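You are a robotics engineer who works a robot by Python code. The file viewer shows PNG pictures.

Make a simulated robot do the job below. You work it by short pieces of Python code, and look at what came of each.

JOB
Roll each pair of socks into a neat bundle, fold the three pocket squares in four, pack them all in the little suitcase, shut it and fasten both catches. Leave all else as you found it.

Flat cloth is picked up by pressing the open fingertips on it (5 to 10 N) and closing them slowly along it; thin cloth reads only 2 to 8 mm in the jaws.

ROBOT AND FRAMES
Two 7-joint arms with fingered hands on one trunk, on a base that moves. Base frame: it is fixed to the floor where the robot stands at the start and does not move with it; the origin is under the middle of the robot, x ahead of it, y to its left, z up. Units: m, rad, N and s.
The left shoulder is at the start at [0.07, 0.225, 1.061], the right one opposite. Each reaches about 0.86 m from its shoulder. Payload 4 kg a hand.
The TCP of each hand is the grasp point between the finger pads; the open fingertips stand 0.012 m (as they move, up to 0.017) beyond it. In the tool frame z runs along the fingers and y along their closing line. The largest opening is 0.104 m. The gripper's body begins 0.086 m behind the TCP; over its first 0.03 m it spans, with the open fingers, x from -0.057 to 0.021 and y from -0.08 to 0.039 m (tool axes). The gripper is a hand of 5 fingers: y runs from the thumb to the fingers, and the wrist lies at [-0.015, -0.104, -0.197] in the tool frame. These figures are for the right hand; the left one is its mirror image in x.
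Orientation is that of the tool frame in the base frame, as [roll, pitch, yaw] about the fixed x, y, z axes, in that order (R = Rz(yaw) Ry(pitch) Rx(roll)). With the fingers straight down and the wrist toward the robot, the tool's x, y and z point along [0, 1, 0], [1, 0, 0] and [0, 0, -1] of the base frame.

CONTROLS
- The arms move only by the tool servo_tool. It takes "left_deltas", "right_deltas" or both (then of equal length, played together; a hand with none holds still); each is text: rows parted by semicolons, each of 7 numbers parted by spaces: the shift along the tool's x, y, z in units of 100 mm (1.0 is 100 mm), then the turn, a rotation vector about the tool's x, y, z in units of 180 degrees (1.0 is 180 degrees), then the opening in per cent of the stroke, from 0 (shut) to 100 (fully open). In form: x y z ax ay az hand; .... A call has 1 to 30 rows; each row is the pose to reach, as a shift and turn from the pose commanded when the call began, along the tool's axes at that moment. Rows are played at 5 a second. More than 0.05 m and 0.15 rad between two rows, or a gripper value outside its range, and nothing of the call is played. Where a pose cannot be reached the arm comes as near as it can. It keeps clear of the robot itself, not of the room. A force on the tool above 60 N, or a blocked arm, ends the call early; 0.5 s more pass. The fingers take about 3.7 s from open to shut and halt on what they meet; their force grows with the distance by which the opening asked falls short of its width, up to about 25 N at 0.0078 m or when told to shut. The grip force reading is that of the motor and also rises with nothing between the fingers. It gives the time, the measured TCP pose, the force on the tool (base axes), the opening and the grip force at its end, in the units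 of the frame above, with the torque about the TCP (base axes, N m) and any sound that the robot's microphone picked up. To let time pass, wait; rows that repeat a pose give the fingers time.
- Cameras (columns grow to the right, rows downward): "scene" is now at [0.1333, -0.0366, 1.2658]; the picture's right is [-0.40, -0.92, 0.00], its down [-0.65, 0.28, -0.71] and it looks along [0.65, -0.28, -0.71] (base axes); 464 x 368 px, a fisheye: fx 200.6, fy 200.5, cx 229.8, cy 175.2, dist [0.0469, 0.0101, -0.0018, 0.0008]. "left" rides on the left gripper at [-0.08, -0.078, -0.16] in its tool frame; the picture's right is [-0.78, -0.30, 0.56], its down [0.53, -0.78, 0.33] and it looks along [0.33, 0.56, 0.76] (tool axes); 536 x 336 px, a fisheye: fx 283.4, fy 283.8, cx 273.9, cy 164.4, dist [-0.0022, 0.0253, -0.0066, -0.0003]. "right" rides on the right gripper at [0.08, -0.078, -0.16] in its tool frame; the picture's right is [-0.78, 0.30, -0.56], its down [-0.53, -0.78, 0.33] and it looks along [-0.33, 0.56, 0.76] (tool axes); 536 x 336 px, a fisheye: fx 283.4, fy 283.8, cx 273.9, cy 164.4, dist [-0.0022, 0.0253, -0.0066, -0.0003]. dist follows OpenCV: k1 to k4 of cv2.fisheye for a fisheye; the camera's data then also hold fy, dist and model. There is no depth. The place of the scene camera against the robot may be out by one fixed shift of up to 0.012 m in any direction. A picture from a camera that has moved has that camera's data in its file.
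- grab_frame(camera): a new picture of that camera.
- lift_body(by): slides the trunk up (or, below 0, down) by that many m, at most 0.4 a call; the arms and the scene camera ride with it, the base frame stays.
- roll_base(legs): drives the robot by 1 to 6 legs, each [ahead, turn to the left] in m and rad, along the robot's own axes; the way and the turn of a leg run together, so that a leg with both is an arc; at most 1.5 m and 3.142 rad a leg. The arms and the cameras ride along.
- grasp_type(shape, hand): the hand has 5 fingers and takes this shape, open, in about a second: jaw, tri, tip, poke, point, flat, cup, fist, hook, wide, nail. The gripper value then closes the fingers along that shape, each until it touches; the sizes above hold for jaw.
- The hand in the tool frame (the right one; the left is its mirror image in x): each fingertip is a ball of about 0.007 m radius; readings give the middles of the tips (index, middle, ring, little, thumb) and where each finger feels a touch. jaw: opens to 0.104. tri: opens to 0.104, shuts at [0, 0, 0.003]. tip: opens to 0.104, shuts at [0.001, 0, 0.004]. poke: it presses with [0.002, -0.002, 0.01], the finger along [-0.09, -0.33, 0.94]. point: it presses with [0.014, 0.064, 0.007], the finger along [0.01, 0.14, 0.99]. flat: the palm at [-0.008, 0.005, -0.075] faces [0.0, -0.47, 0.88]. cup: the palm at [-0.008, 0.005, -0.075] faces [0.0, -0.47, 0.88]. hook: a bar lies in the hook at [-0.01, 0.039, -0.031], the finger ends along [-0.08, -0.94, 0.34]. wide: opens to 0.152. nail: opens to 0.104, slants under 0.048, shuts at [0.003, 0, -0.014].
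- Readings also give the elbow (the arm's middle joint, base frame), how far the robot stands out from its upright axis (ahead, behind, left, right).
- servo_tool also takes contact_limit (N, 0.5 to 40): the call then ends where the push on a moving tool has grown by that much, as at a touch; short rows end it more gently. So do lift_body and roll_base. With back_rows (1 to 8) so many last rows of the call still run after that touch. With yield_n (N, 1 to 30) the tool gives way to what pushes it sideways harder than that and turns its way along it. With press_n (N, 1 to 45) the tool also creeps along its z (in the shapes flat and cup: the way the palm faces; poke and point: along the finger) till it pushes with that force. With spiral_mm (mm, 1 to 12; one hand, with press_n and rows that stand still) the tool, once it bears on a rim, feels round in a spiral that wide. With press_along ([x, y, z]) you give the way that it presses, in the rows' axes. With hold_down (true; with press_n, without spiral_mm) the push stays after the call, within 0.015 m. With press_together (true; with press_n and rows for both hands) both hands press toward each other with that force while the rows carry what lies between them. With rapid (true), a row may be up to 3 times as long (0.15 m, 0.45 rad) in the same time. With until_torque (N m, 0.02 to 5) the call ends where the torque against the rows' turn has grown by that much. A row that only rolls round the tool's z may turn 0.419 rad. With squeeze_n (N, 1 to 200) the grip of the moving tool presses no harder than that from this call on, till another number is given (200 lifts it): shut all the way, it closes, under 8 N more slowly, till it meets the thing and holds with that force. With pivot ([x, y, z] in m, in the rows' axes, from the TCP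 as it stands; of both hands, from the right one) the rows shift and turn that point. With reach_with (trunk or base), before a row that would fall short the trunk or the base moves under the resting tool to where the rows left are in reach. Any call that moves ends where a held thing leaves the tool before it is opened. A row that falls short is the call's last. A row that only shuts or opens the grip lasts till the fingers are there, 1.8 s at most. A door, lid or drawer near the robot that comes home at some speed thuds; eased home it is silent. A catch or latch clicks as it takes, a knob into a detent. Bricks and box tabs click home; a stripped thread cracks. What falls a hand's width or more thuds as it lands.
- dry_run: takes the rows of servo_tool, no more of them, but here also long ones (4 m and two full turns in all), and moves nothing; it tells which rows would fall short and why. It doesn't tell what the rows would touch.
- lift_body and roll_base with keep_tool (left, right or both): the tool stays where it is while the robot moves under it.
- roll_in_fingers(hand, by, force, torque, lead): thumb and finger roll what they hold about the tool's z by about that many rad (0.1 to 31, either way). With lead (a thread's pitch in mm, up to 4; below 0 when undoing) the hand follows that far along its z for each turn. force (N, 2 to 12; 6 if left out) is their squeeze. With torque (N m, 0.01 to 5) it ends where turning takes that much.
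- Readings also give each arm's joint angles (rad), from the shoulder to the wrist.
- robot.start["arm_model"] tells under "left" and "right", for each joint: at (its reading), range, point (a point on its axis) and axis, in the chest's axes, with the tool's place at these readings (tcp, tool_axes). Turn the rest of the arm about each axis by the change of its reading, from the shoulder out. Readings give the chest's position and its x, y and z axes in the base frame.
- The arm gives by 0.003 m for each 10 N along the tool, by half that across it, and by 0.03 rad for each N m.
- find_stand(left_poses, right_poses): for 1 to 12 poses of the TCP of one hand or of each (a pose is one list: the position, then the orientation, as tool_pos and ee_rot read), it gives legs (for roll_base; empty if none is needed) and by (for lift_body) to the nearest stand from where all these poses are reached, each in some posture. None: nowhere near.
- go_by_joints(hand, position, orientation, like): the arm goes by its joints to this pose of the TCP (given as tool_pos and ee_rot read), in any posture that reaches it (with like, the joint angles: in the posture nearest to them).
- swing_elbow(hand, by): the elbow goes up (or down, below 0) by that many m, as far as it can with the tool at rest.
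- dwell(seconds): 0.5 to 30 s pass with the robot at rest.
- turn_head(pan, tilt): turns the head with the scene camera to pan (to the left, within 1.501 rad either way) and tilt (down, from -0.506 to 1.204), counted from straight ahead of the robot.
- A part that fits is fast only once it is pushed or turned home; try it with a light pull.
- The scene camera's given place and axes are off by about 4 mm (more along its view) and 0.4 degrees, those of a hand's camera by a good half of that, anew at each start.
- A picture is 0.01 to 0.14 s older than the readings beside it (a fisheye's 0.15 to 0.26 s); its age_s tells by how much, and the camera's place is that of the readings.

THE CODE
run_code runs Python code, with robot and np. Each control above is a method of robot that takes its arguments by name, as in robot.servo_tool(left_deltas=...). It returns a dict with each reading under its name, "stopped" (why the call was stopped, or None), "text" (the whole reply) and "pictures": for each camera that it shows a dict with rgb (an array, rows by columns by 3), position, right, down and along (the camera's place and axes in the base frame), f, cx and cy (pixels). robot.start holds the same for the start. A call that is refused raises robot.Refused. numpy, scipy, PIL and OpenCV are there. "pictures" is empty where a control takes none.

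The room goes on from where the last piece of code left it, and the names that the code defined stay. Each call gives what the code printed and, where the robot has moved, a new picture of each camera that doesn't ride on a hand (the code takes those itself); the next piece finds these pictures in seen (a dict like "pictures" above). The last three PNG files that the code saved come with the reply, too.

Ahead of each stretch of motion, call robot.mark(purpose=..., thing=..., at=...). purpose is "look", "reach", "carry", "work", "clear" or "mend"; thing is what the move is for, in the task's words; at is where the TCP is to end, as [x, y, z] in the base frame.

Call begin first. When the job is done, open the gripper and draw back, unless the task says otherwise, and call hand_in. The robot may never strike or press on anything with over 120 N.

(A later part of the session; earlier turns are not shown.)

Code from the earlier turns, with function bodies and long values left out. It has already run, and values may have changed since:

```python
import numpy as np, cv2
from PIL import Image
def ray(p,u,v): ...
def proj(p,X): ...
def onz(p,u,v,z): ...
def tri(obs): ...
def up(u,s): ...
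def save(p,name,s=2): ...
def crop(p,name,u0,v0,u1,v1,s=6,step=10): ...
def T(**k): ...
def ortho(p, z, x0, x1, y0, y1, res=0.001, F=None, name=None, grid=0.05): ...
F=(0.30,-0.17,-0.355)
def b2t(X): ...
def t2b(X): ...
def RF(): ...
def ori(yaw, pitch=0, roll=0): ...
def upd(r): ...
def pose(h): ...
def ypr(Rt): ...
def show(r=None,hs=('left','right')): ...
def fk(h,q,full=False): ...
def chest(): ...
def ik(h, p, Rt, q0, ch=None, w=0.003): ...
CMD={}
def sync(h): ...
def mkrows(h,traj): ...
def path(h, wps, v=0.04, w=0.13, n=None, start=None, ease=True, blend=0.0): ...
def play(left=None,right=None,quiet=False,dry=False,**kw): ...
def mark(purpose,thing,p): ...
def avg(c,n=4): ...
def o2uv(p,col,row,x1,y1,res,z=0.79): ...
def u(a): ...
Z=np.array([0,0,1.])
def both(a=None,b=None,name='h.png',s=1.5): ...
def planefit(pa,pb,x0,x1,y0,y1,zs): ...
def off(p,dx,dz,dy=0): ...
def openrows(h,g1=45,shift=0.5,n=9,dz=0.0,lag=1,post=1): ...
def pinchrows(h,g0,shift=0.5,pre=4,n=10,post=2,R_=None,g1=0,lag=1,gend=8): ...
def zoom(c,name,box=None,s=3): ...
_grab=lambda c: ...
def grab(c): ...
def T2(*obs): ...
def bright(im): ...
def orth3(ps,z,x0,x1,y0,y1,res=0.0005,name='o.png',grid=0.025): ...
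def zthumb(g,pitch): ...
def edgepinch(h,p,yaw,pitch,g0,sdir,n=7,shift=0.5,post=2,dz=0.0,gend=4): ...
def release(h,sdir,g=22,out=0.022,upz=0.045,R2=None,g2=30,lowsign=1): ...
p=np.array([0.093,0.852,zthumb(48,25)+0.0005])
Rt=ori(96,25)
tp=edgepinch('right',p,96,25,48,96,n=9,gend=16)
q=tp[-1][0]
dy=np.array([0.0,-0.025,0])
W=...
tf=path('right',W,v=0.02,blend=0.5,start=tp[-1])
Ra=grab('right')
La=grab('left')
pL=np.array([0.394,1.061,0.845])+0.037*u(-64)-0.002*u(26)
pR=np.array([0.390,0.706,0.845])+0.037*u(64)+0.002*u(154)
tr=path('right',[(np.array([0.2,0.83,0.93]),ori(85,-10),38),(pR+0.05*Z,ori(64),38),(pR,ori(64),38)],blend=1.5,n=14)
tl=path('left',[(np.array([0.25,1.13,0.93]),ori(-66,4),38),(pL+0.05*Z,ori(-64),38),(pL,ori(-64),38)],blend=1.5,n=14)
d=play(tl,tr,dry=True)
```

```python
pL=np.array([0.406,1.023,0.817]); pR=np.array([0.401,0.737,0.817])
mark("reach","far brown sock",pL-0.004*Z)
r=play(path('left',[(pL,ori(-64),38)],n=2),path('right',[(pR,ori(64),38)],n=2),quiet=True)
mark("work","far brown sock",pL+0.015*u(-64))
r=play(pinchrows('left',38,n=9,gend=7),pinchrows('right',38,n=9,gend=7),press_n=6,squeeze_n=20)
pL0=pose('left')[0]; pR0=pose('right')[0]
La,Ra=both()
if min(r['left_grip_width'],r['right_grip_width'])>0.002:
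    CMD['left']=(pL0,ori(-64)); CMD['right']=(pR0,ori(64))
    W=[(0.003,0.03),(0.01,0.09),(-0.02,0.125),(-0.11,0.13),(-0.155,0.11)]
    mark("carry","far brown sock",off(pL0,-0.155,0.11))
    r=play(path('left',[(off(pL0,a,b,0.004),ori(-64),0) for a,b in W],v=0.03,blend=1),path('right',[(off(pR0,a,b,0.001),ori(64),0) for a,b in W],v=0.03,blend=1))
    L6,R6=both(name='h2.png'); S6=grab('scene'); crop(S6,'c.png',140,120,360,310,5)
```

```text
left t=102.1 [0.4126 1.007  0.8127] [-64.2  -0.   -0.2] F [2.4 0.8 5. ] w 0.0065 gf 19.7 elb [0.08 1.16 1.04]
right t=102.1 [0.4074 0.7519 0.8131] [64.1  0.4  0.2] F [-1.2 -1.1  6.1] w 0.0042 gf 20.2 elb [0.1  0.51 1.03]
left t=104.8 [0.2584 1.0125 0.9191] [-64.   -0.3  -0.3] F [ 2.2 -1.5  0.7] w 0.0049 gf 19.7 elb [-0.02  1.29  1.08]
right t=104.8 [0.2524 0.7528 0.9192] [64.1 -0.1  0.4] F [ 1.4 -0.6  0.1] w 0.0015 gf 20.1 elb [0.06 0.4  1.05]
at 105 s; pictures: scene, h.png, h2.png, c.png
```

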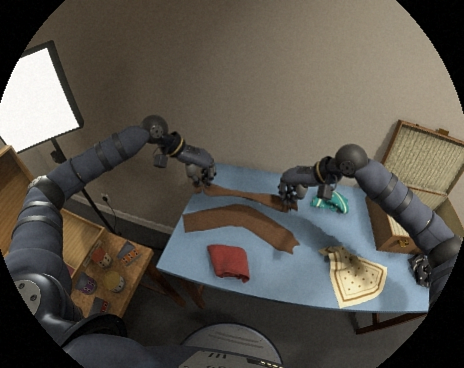

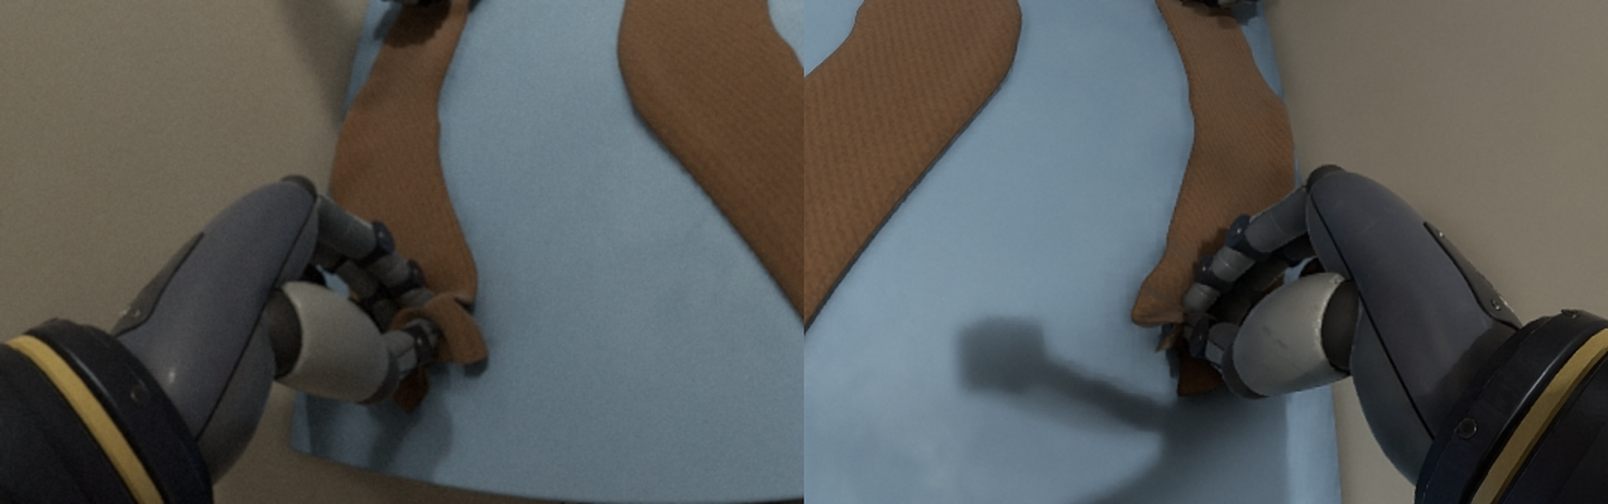

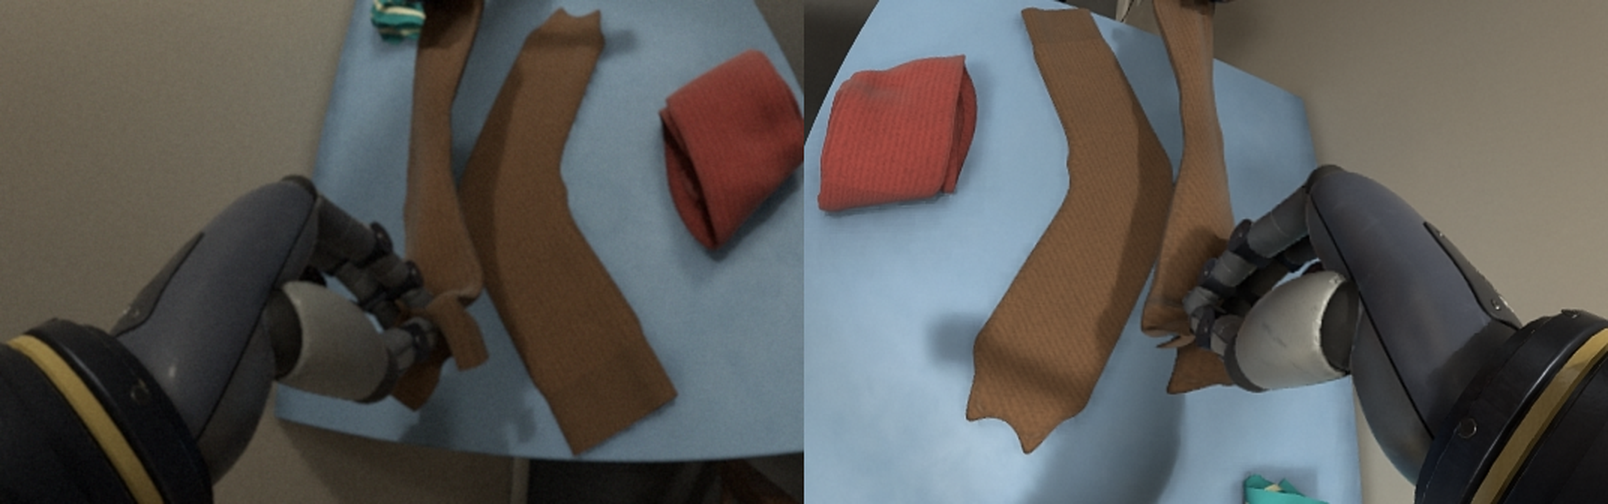

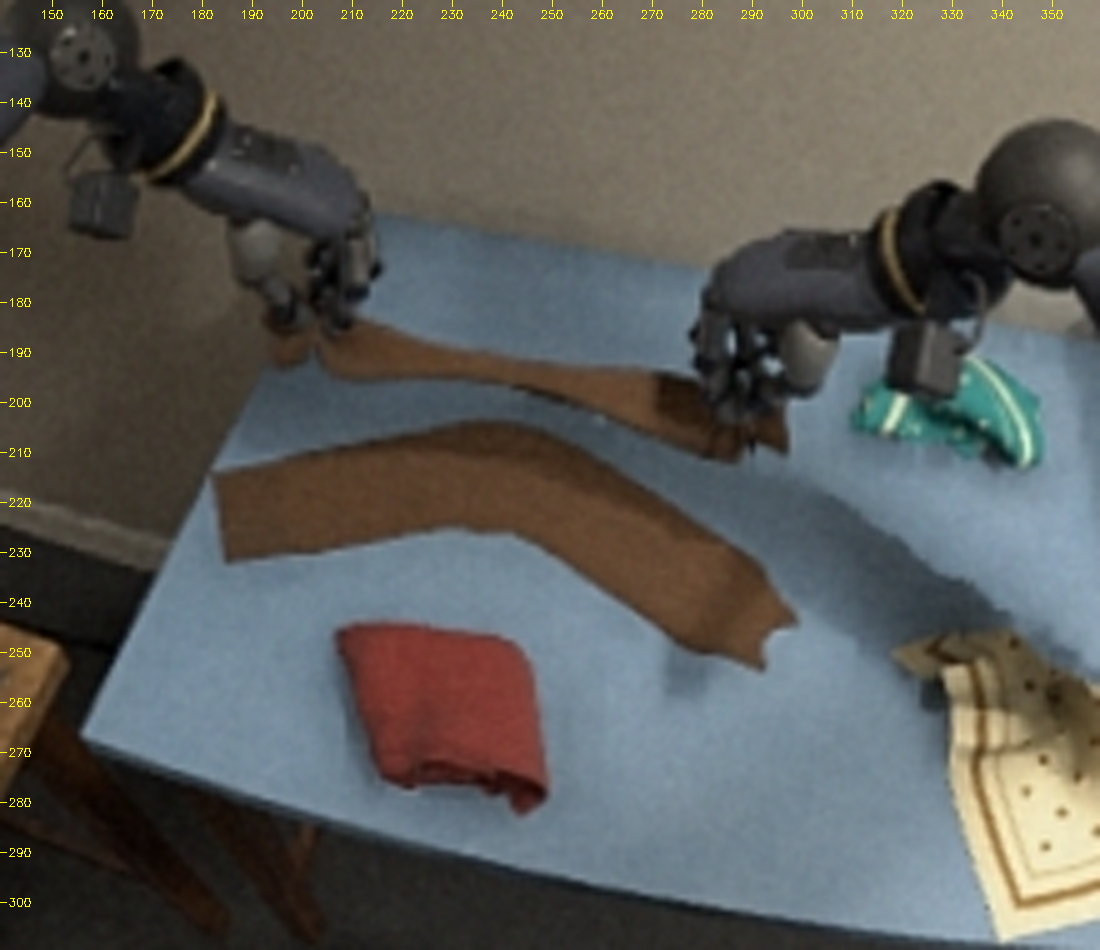

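```python
W=[(-0.167,0.08),(-0.196,0.047),(-0.213,0.016),(-0.214,0.005)]
tl=path('left',[(off(pL0,a,b,0.006),ori(-64),0) for a,b in W],v=0.02,blend=0.7)
tr=path('right',[(off(pR0,a,b,0.001),ori(64),0) for a,b in W],v=0.02,blend=0.7)
mark("carry","far brown sock",tl[-1][0])
r=play(tl,tr)
tl=openrows('left',g1=42,n=8,dz=-0.0005,post=0); tr=openrows('right',g1=42,n=8,dz=-0.0005,post=0)
for t in (tl,tr):
    p,Rt,g=t[-1]; t+=[(p+Z*0.012,Rt,g),(p+Z*0.025,Rt,g)]
mark("clear","far brown sock",tl[-1][0])
r=play(tl,tr)
L6,R6=both(); S6=grab('scene')
a=ortho(L6,0.805,0.08,0.4,0.85,1.15,0.0005,F=F); b=ortho(R6,0.805,0.08,0.4,0.62,0.92,0.0005,F=F)
Image.fromarray(bright(np.hstack([a,b]))).save('o.png')
```

```text
left t=107.0 [0.1989 1.0143 0.8154] [-64.2  -0.2  -0.3] F [-0.4  0.3  2.4] w 0.0049 gf 20.1 elb [-0.07  1.31  1.06]
right t=107.0 [0.1933 0.7524 0.8158] [64.1 -0.   0.3] F [1.6 0.2 4.7] w 0.0015 gf 19.6 elb [0.02 0.38 1.  ]
left t=109.7 [0.1897 1.0339 0.8394] [-64.2  -0.3  -0.3] F [ 1.8 -0.3  1.7] w 0.0367 gf 0.0 elb [-0.08  1.33  1.07]
right t=109.7 [0.1838 0.7324 0.8381] [64.1 -0.2  0.4] F [-0.2 -0.5 -1.2] w 0.0439 gf 0.1 elb [0.01 0.36 1.02]
at 110 s; pictures: scene, h.png, o.png
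```

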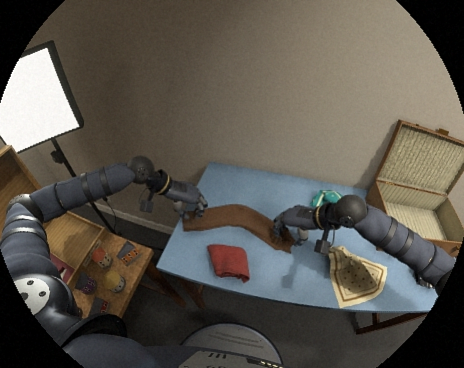

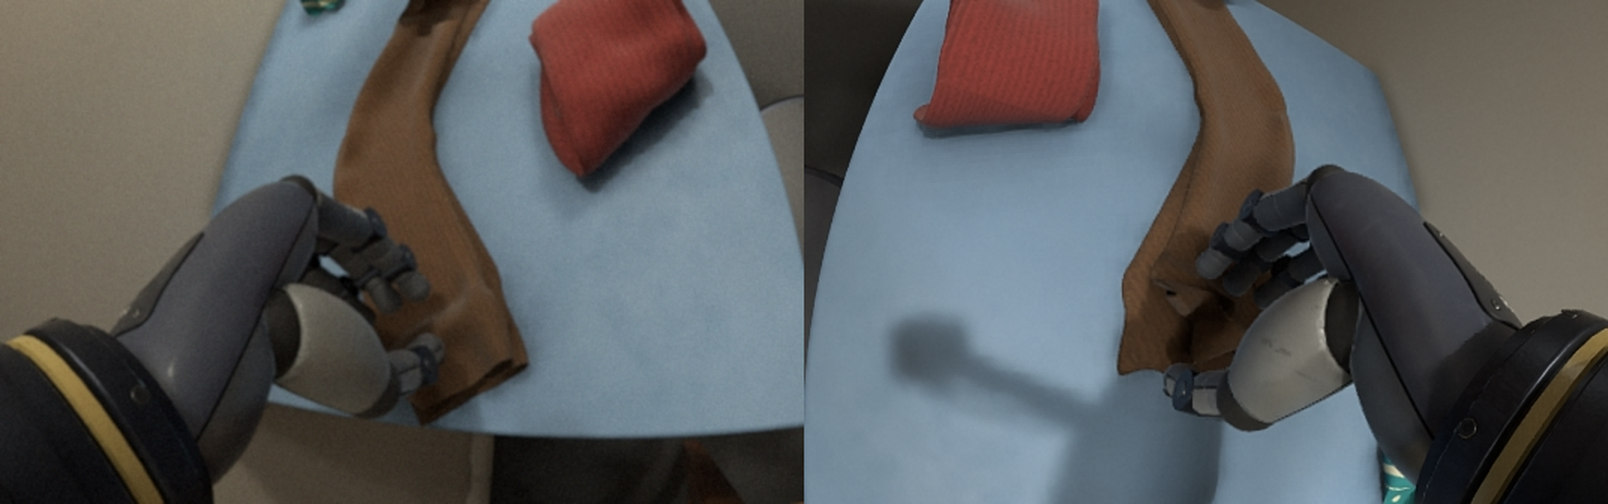

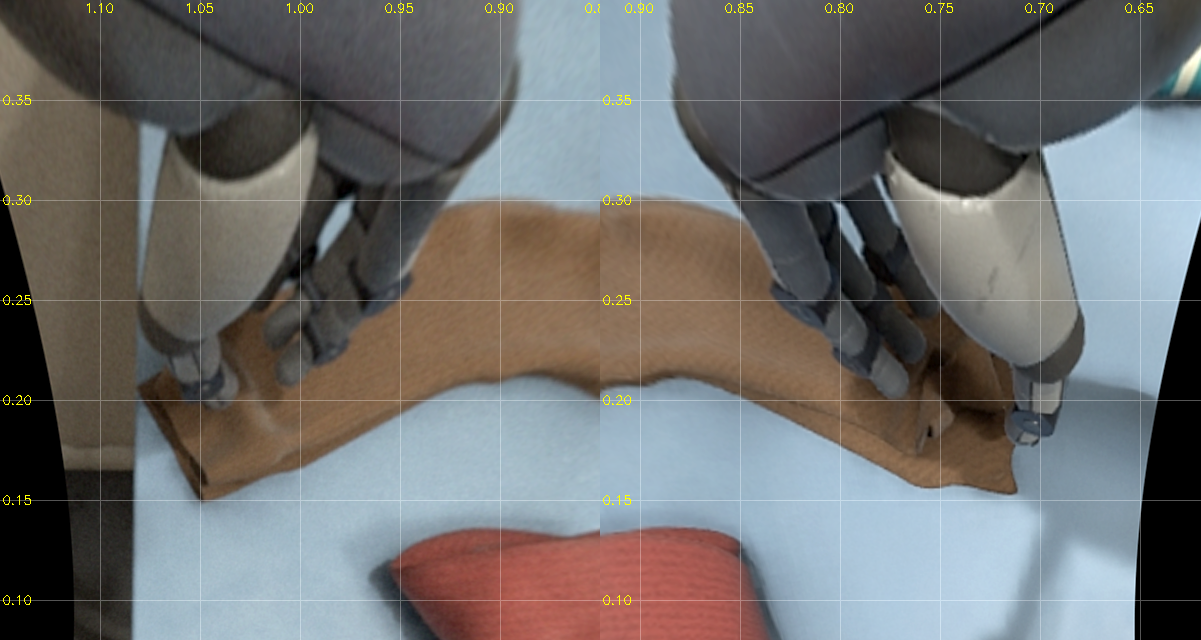

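```python
p=np.array([0.1865,0.732,zthumb(46,8)+0.0003]); Rt=ori(64,8)
tr=path('right',[(p,Rt,46)],v=0.012)
tp=edgepinch('right',p,64,8,46,64,n=9,gend=6,dz=0.0003)
q=tp[-1][0]
W=[(0.002,0.014,0),(0.012,0.028,-20),(0.028,0.032,-40),(0.042,0.022,-57)]
tf=path('right',[(q+s*u(64)+z*Z,ori(64,a),0) for s,z,a in W],v=0.015,start=tp[-1])
tl=path('left',[(CMD['left'][0]+[0,0.02,0.03],ori(-66,3),45),(np.array([0.15,1.15,0.89]),ori(-70,10),45)],n=8,blend=1)
mark("reach","brown socks' toes",p)
r=play(tl,tr+tp,squeeze_n=15)
Ra=grab('right')
if r['right_grip_width']>0.002 and not r['stopped']:
    mark("work","brown socks",tf[-1][0])
    r=play(right=tf)
Rb=grab('right'); both(Ra,Rb); S7=grab('scene'); L7=zoom('left','l.png',(200,0,400,160),6)
orth3([L7,S7,Rb],0.815,0.1,0.35,0.66,0.96,res=0.0006,grid=0.05)
```

```text
left t=112.8 [0.151  1.1516 0.8879] [-70.2   9.8  -0.4] F [2.  0.1 0.4] w 0.0448 gf 0.2 elb [-0.18  1.36  1.12]
right t=112.8 [0.1957 0.7504 0.8126] [64.3  8.4  0.1] F [-1.1 -3.4  7. ] w 0.0097 gf 14.7 elb [-0.    0.36  1.  ]
right t=115.3 [0.2141 0.7876 0.8311] [ 64.5 -57.    0.5] F [-1.8 -1.4 -0.7] w 0.0042 gf 14.6 elb [0.11 0.62 1.06]
at 115 s; pictures: scene, h.png, l.png, o.png
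```

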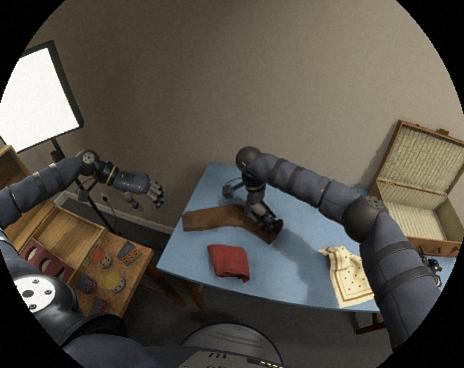

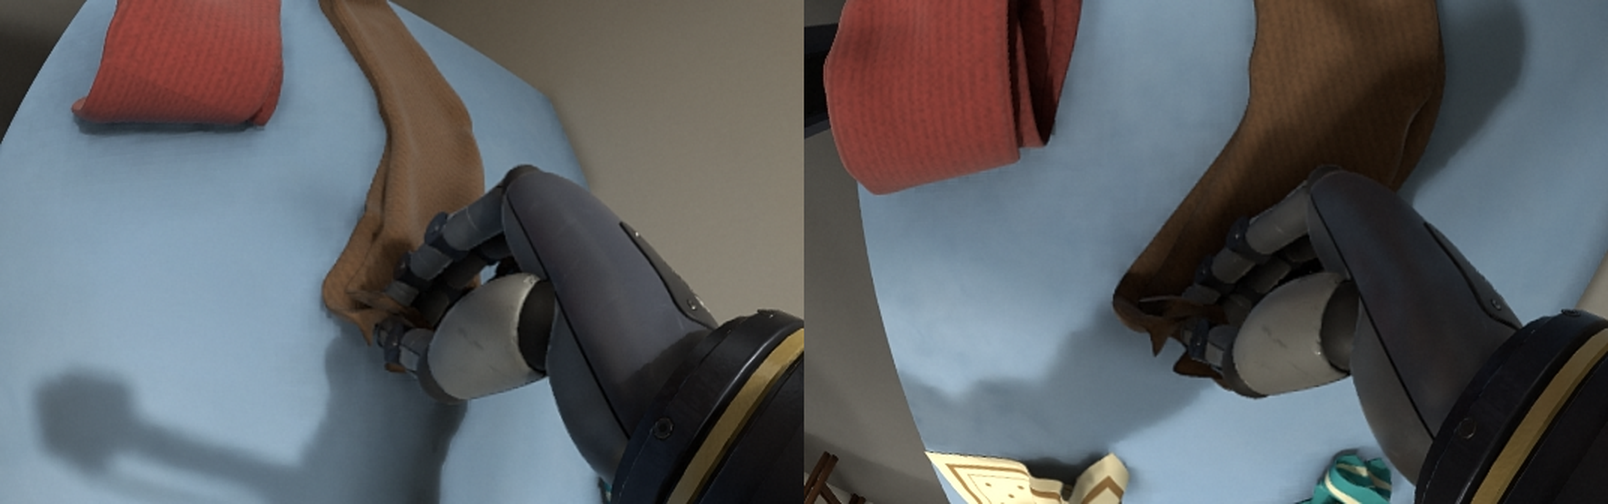

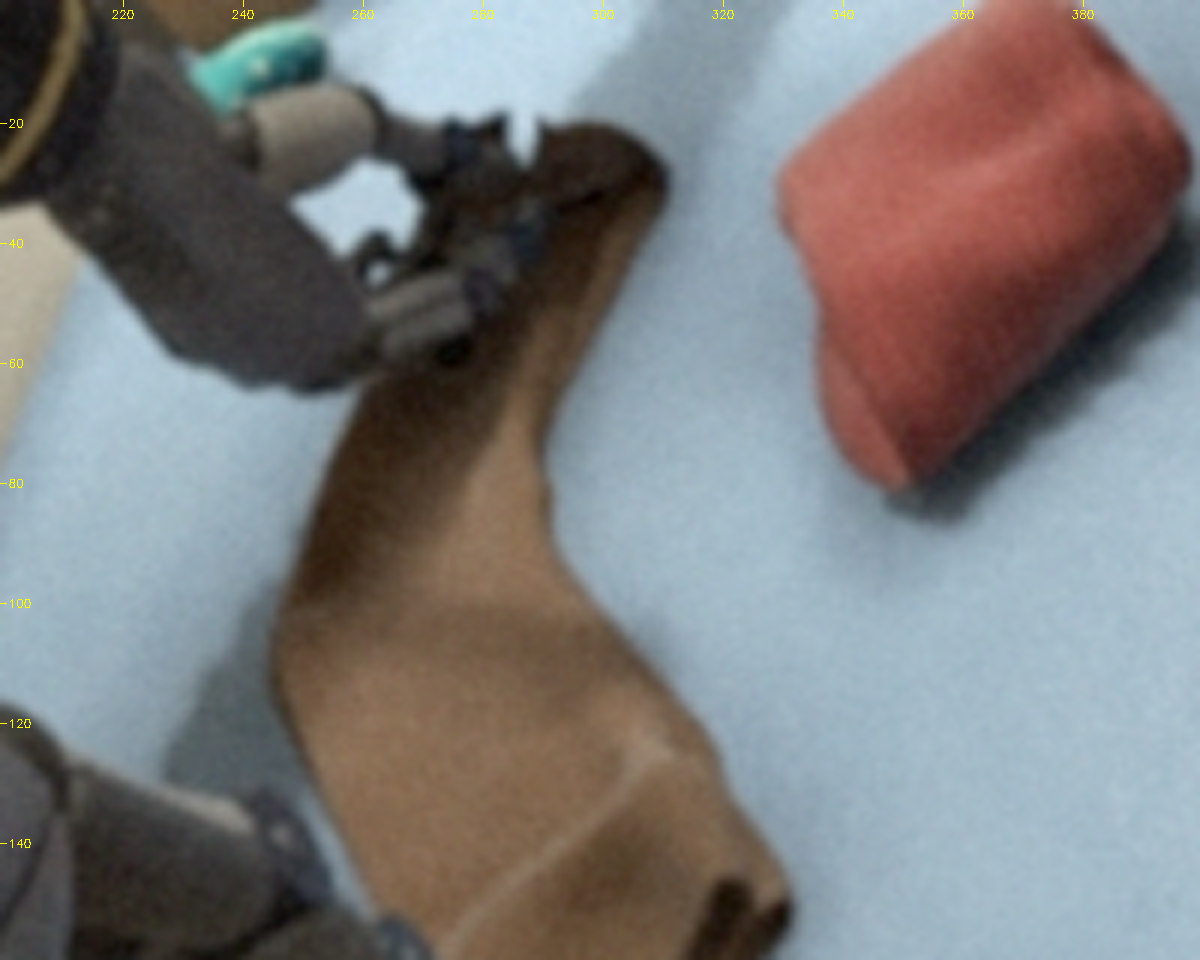

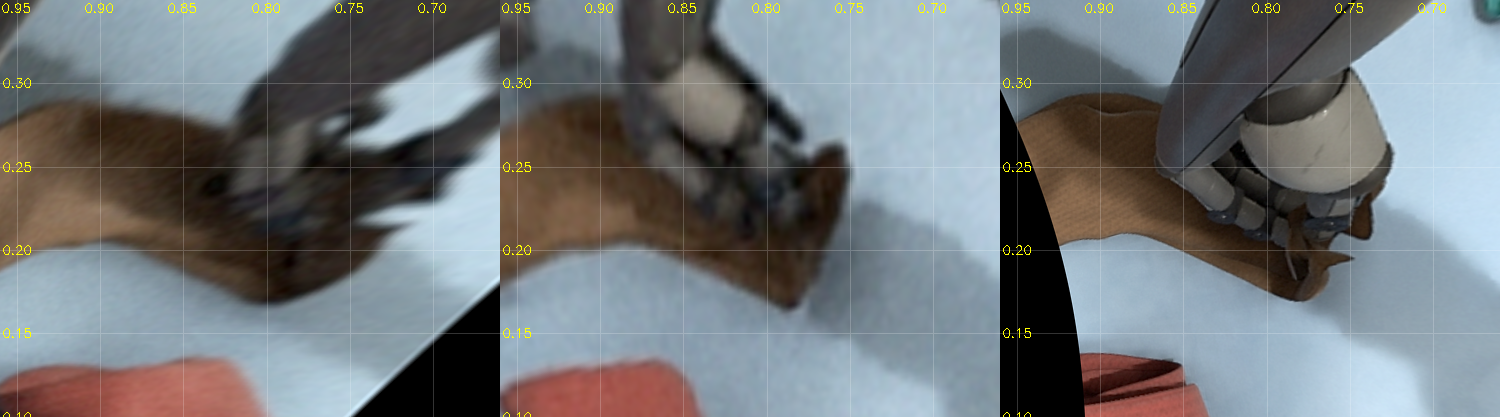

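```python
p,Rt=CMD['right']
t0=[(p+0.005*u(64),Rt,0),(p+0.010*u(64)-0.001*Z,Rt,0)]
sv=CMD['right']; CMD['right']=(t0[-1][0],Rt)
tr=t0+release('right',64,g=20,out=0.018,upz=0.032,R2=ori(64,-40),g2=28); CMD['right']=sv
tr+=path('right',[(np.array([0.213,0.785,0.868]),ori(66,-5),32)],start=tr[-1],v=0.02)
mark("reach","brown socks",tr[-1][0])
r=play(right=tr)
R7=zoom('right','r.png',(100,60,420,300),4); S7=grab('scene'); L7=zoom('left','l.png',(200,0,400,160),6)
orth3([L7,S7,R7],0.812,0.1,0.35,0.66,0.96,res=0.0006,grid=0.05)
```

```text
right t=119.6 [0.213  0.7848 0.8649] [66.3 -4.9  0.2] F [0.4 0.5 0.3] w 0.0323 gf 0.1 elb [0.06 0.42 1.03]
at 120 s; pictures: scene, r.png, l.png, o.png
```

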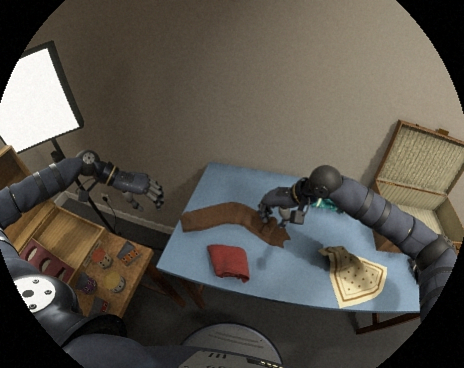

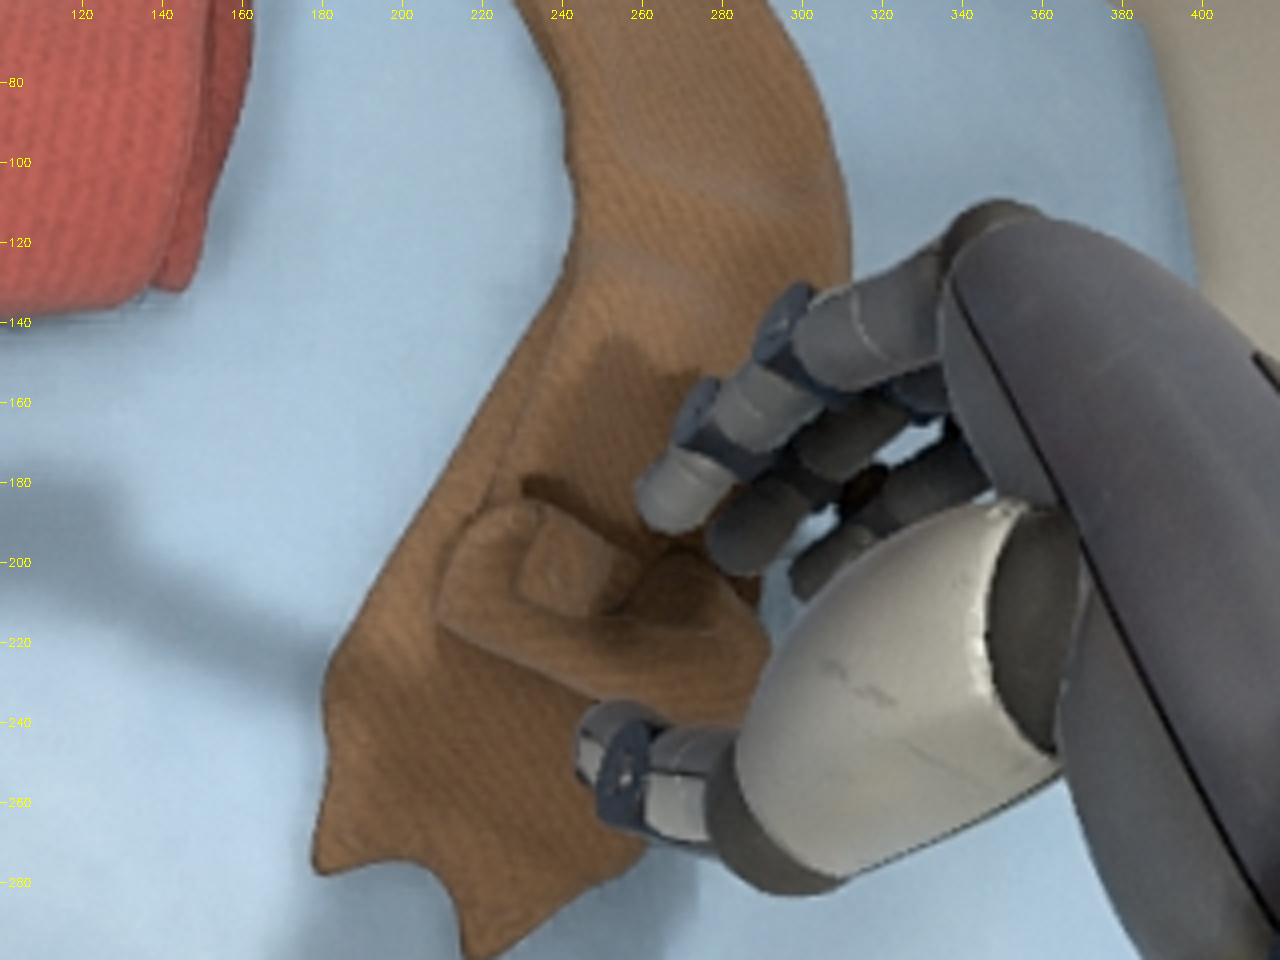

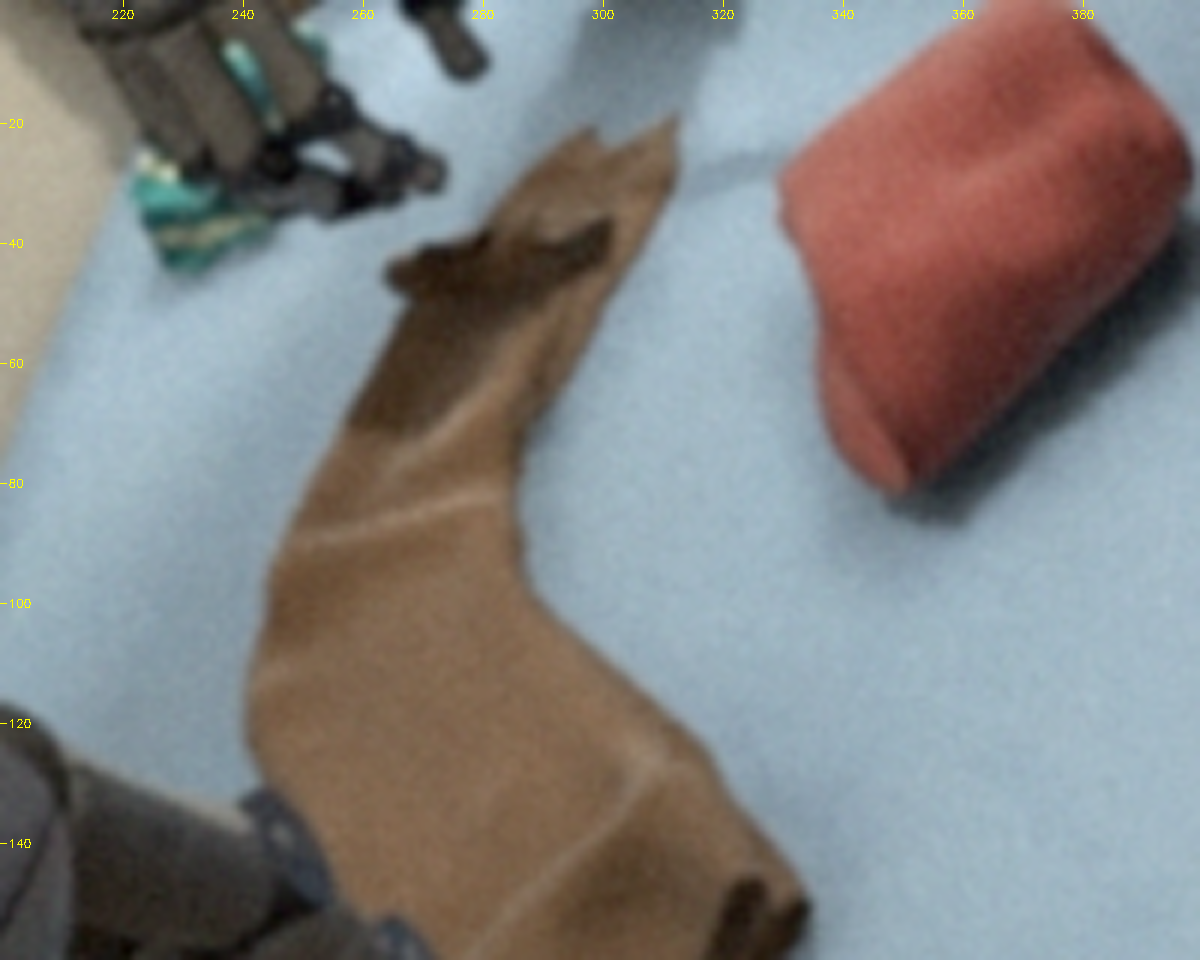

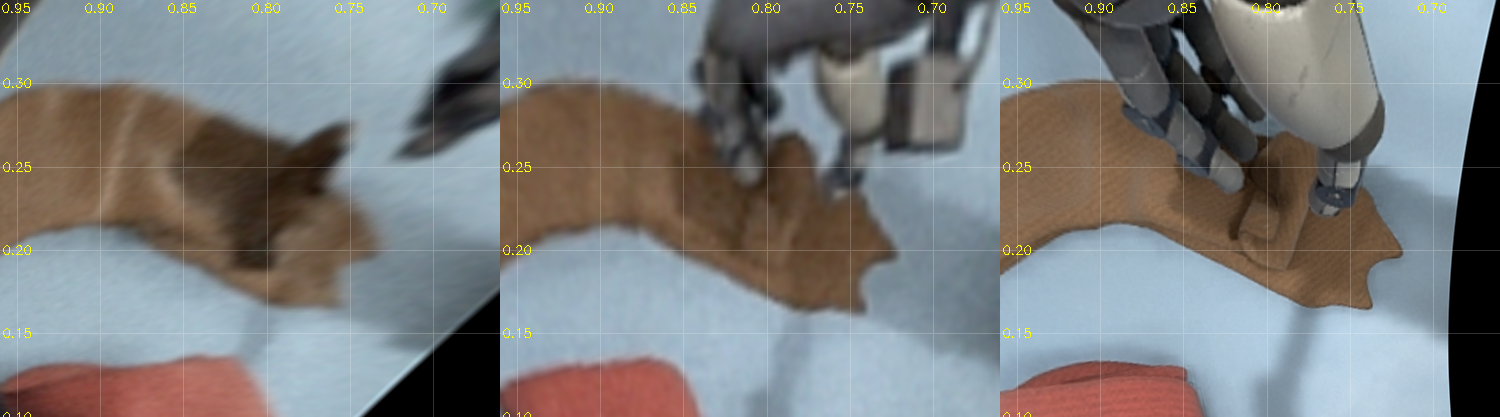

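```python
def PZ(p,u_,v_,z): 
    X=b2t(onz(p,u_,v_,z)); print(np.round(X,4)); return X
PZ(R7,202,275.5,0.803); PZ(R7,178,277,0.803); PZ(R7,218,300,0.803)
T2((R7,209,214),(L7,300,36)); T2((R7,232,186),(L7,292,47))
S7=grab('scene'); orth3([S7],0.803,0.0,0.36,0.66,1.12,res=0.0005,grid=0.05)
```

```text
[0.1874 0.7388 0.803 ]
[0.1671 0.737  0.803 ]
[0.2016 0.7178 0.803 ]
[0.1917 0.7904 0.8087] [0.0017 0.0017]
[0.2085 0.8159 0.8109] [0.0004 0.0004]
at 120 s; pictures: o.png
```

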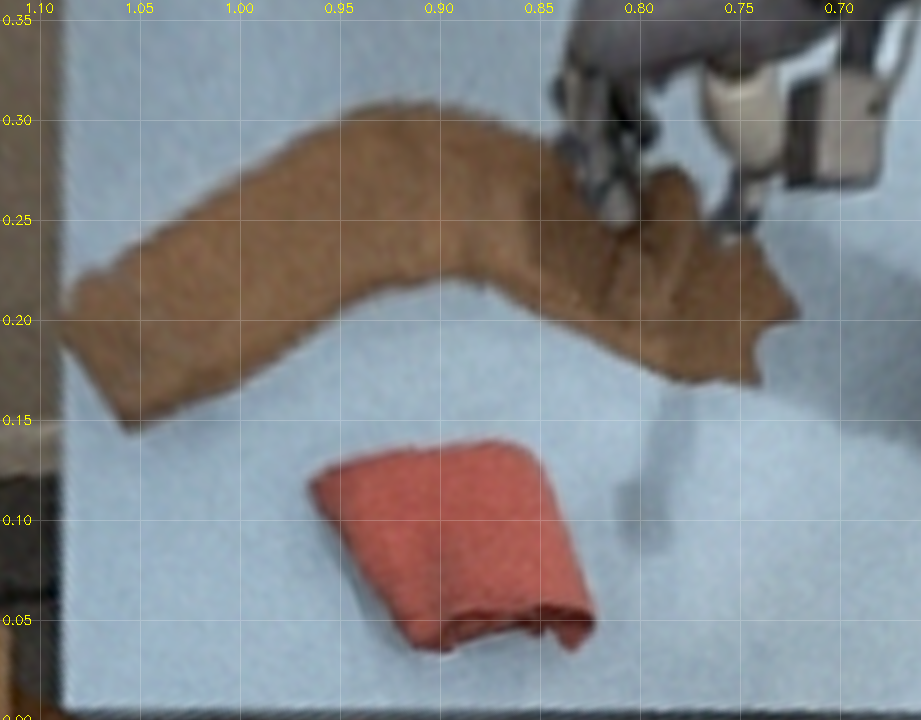

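```python
p=np.array([0.192,0.7465,zthumb(22,6)+0.0002]); Rt=ori(64,6)
tr=path('right',[(p+0.025*Z,ori(64,5),22),(p,Rt,22)],v=0.02,blend=0.5)
tp=edgepinch('right',p,64,6,22,64,n=6,gend=4,dz=0.0002)
q=tp[-1][0]; q2=q+np.array([-0.002,-0.07,0])
W=[(q+np.array([0,-0.01,0.008]),ori(65,6),0),(q2+0.016*Z,ori(68,6),0)]
tf=path('right',W,v=0.02,blend=0.5,start=tp[-1])
mark("reach","brown socks' toes",p)
r=play(right=tr+tp,squeeze_n=15)
Ra=grab('right')
mark("work","brown socks",tf[-1][0])
r=play(right=tf)
Rb=grab('right'); both(Ra,Rb); S7=grab('scene'); L7=grab('left')
orth3([L7,S7,Rb],0.806,0.1,0.35,0.62,1.1,res=0.0009,grid=0.05)
```

```text
right t=122.9 [0.1968 0.754  0.8117] [64.2  6.2  0.2] F [-0.2 -3.2  6.4] w 0.007 gf 15.4 elb [0.   0.36 1.  ]
right t=124.3 [0.1943 0.684  0.8247] [68.   6.1  0.4] F [0.3 0.  0.3] w 0.0067 gf 15.1 elb [-0.03  0.32  1.03]
at 124 s; pictures: scene, h.png, o.png
```

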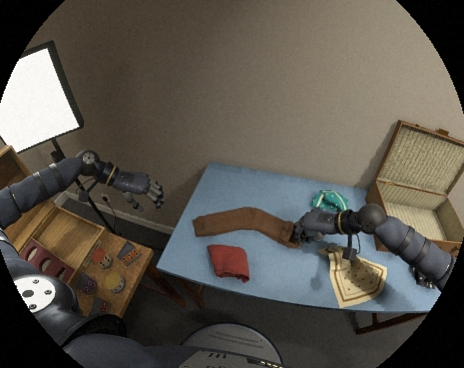

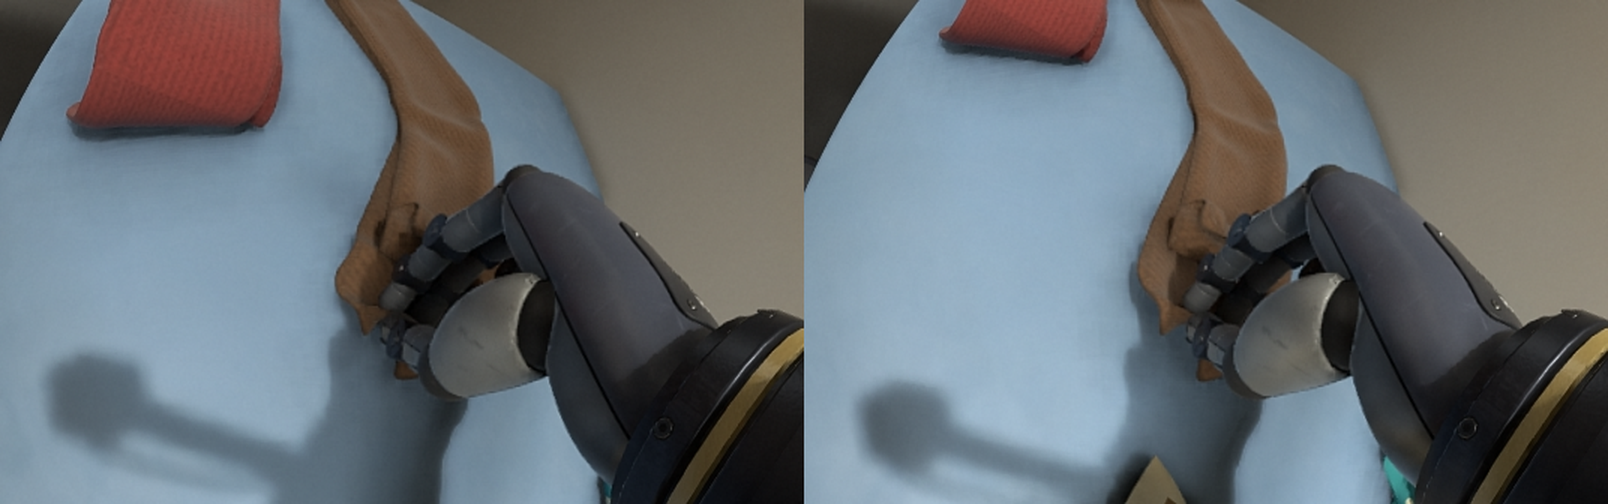

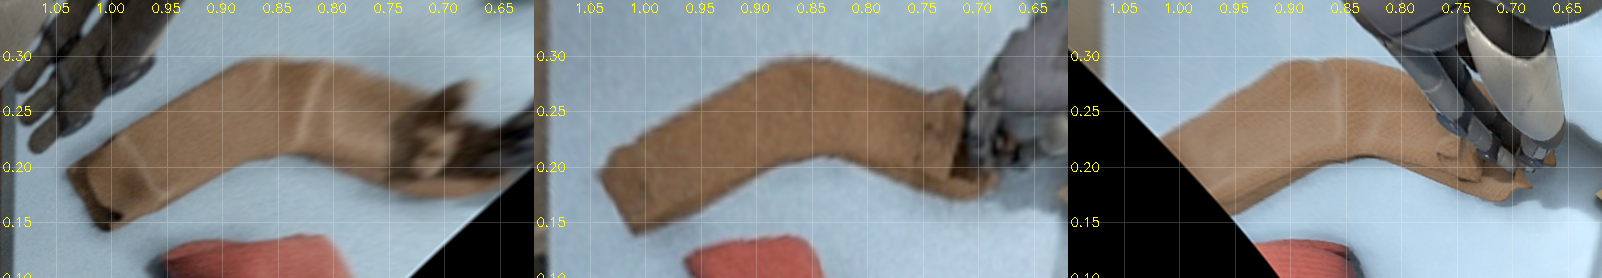

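```python
q=CMD['right'][0].copy()
W=[(0.008,0.014,-8),(0.026,0.024,-26),(0.048,0.024,-44),(0.068,0.008,-57)]
tf=path('right',[(q+s*u(66)+z*Z,ori(67,a),0) for s,z,a in W],v=0.015)
mark("work","brown socks",tf[-1][0])
r=play(right=tf)
Rb=zoom('right','r.png',(100,60,420,300),4); S7=grab('scene'); L7=zoom('left','l.png',(200,0,400,130),6)
orth3([L7,S7,Rb],0.812,0.1,0.35,0.62,1.1,res=0.0009,grid=0.05)
```

```text
right t=126.9 [0.2223 0.7466 0.8331] [ 67.9 -57.2   0.5] F [-2.  -1.   0.3] w 0.0065 gf 15.1 elb [0.12 0.58 1.07]
at 127 s; pictures: scene, r.png, l.png, o.png
```

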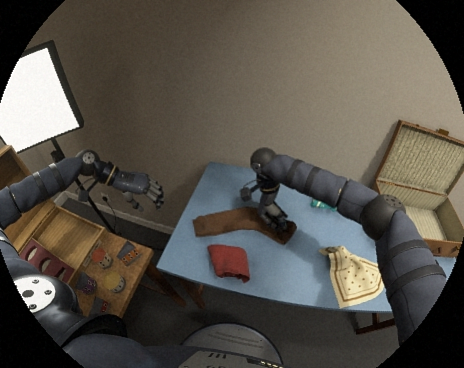

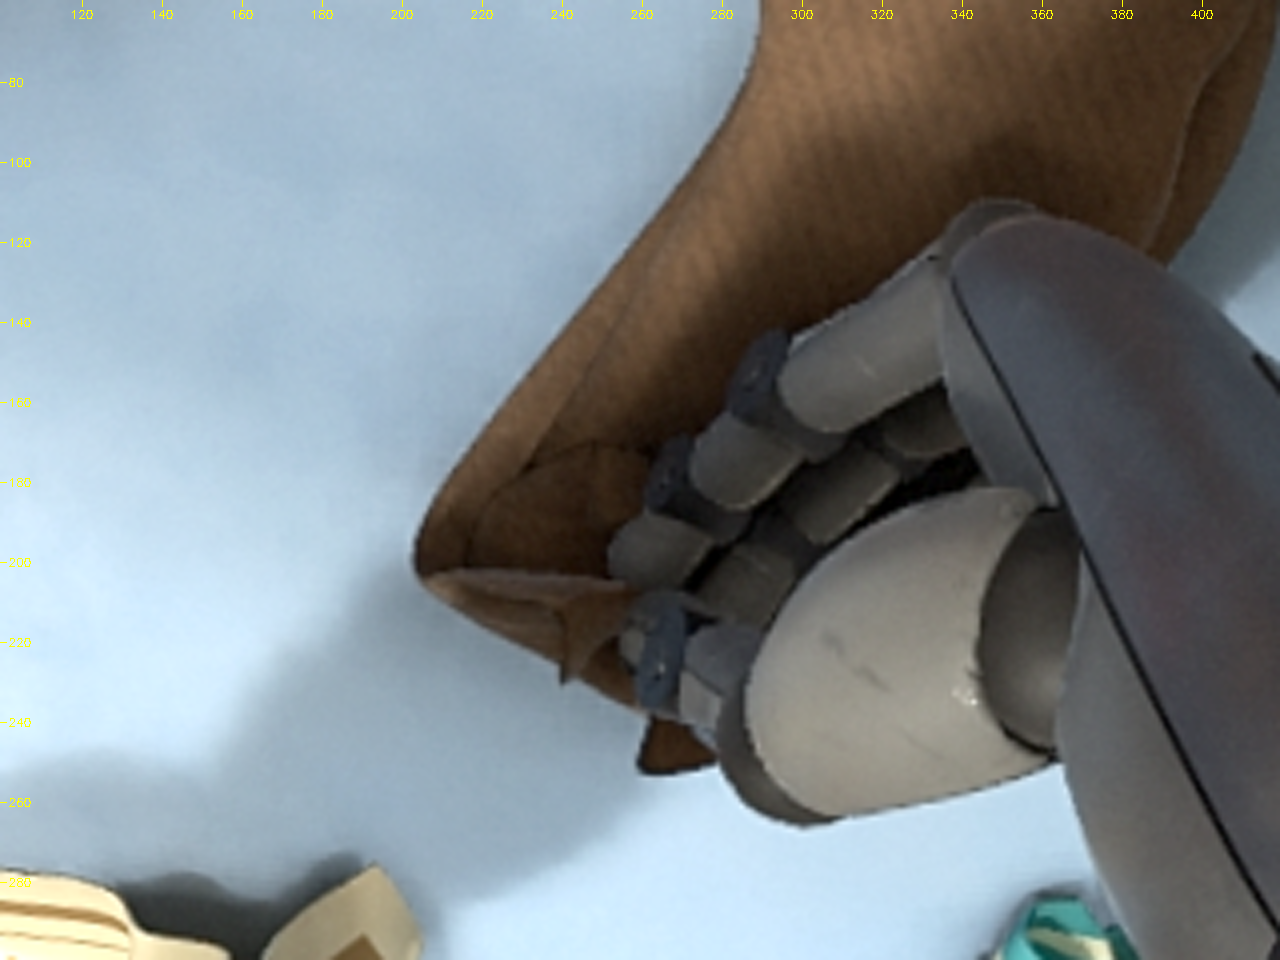

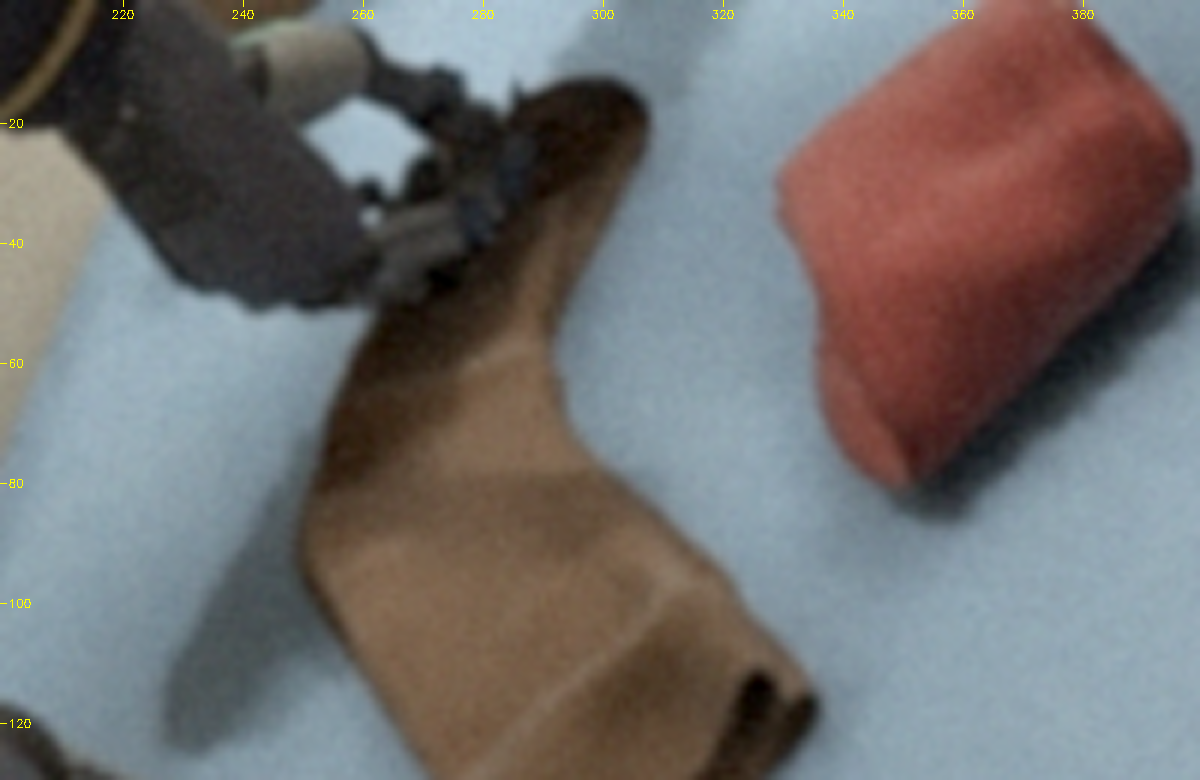

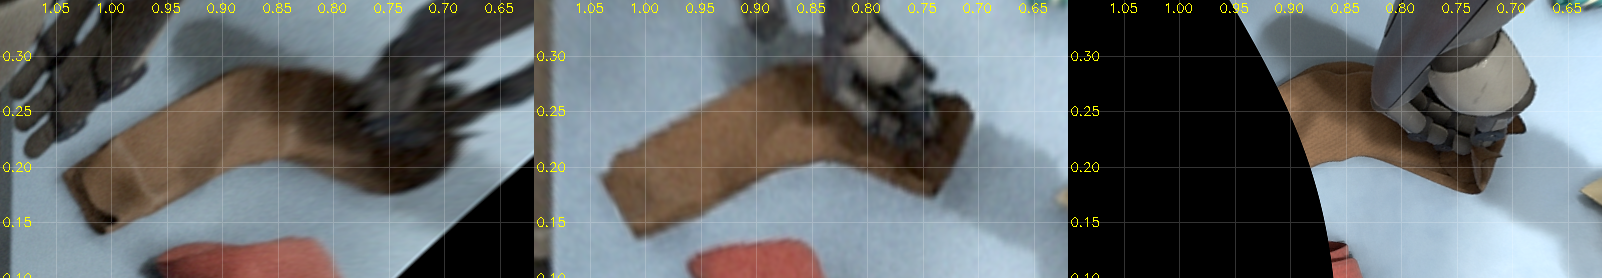

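```python
p,Rt=CMD['right']
t0=[(p+0.008*u(66)+0.002*Z,Rt,0),(p+0.019*u(66)+0.001*Z,Rt,0),(p+0.028*u(66)-0.002*Z,Rt,0)]
sv=CMD['right']; CMD['right']=(t0[-1][0],Rt)
tr=t0+release('right',66,g=20,out=0.016,upz=0.032,R2=ori(68,-40),g2=28); CMD['right']=sv
tr+=path('right',[(np.array([0.222,0.755,0.868]),ori(70,-5),30)],start=tr[-1],v=0.02)
mark("work","brown socks",t0[-1][0])
r=play(right=tr)
R7=zoom('right','r.png',(100,60,420,300),4); S7=grab('scene'); L7=zoom('left','l.png',(200,0,400,130),6)
orth3([L7,S7,R7],0.812,0.1,0.35,0.66,0.96,res=0.0006,grid=0.05)
```

```text
right t=130.9 [0.2225 0.7546 0.8646] [69.9 -5.   0. ] F [-0.  -0.4  0.2] w 0.0304 gf 0.1 elb [0.05 0.4  1.04]
at 131 s; pictures: scene, r.png, l.png, o.png
```

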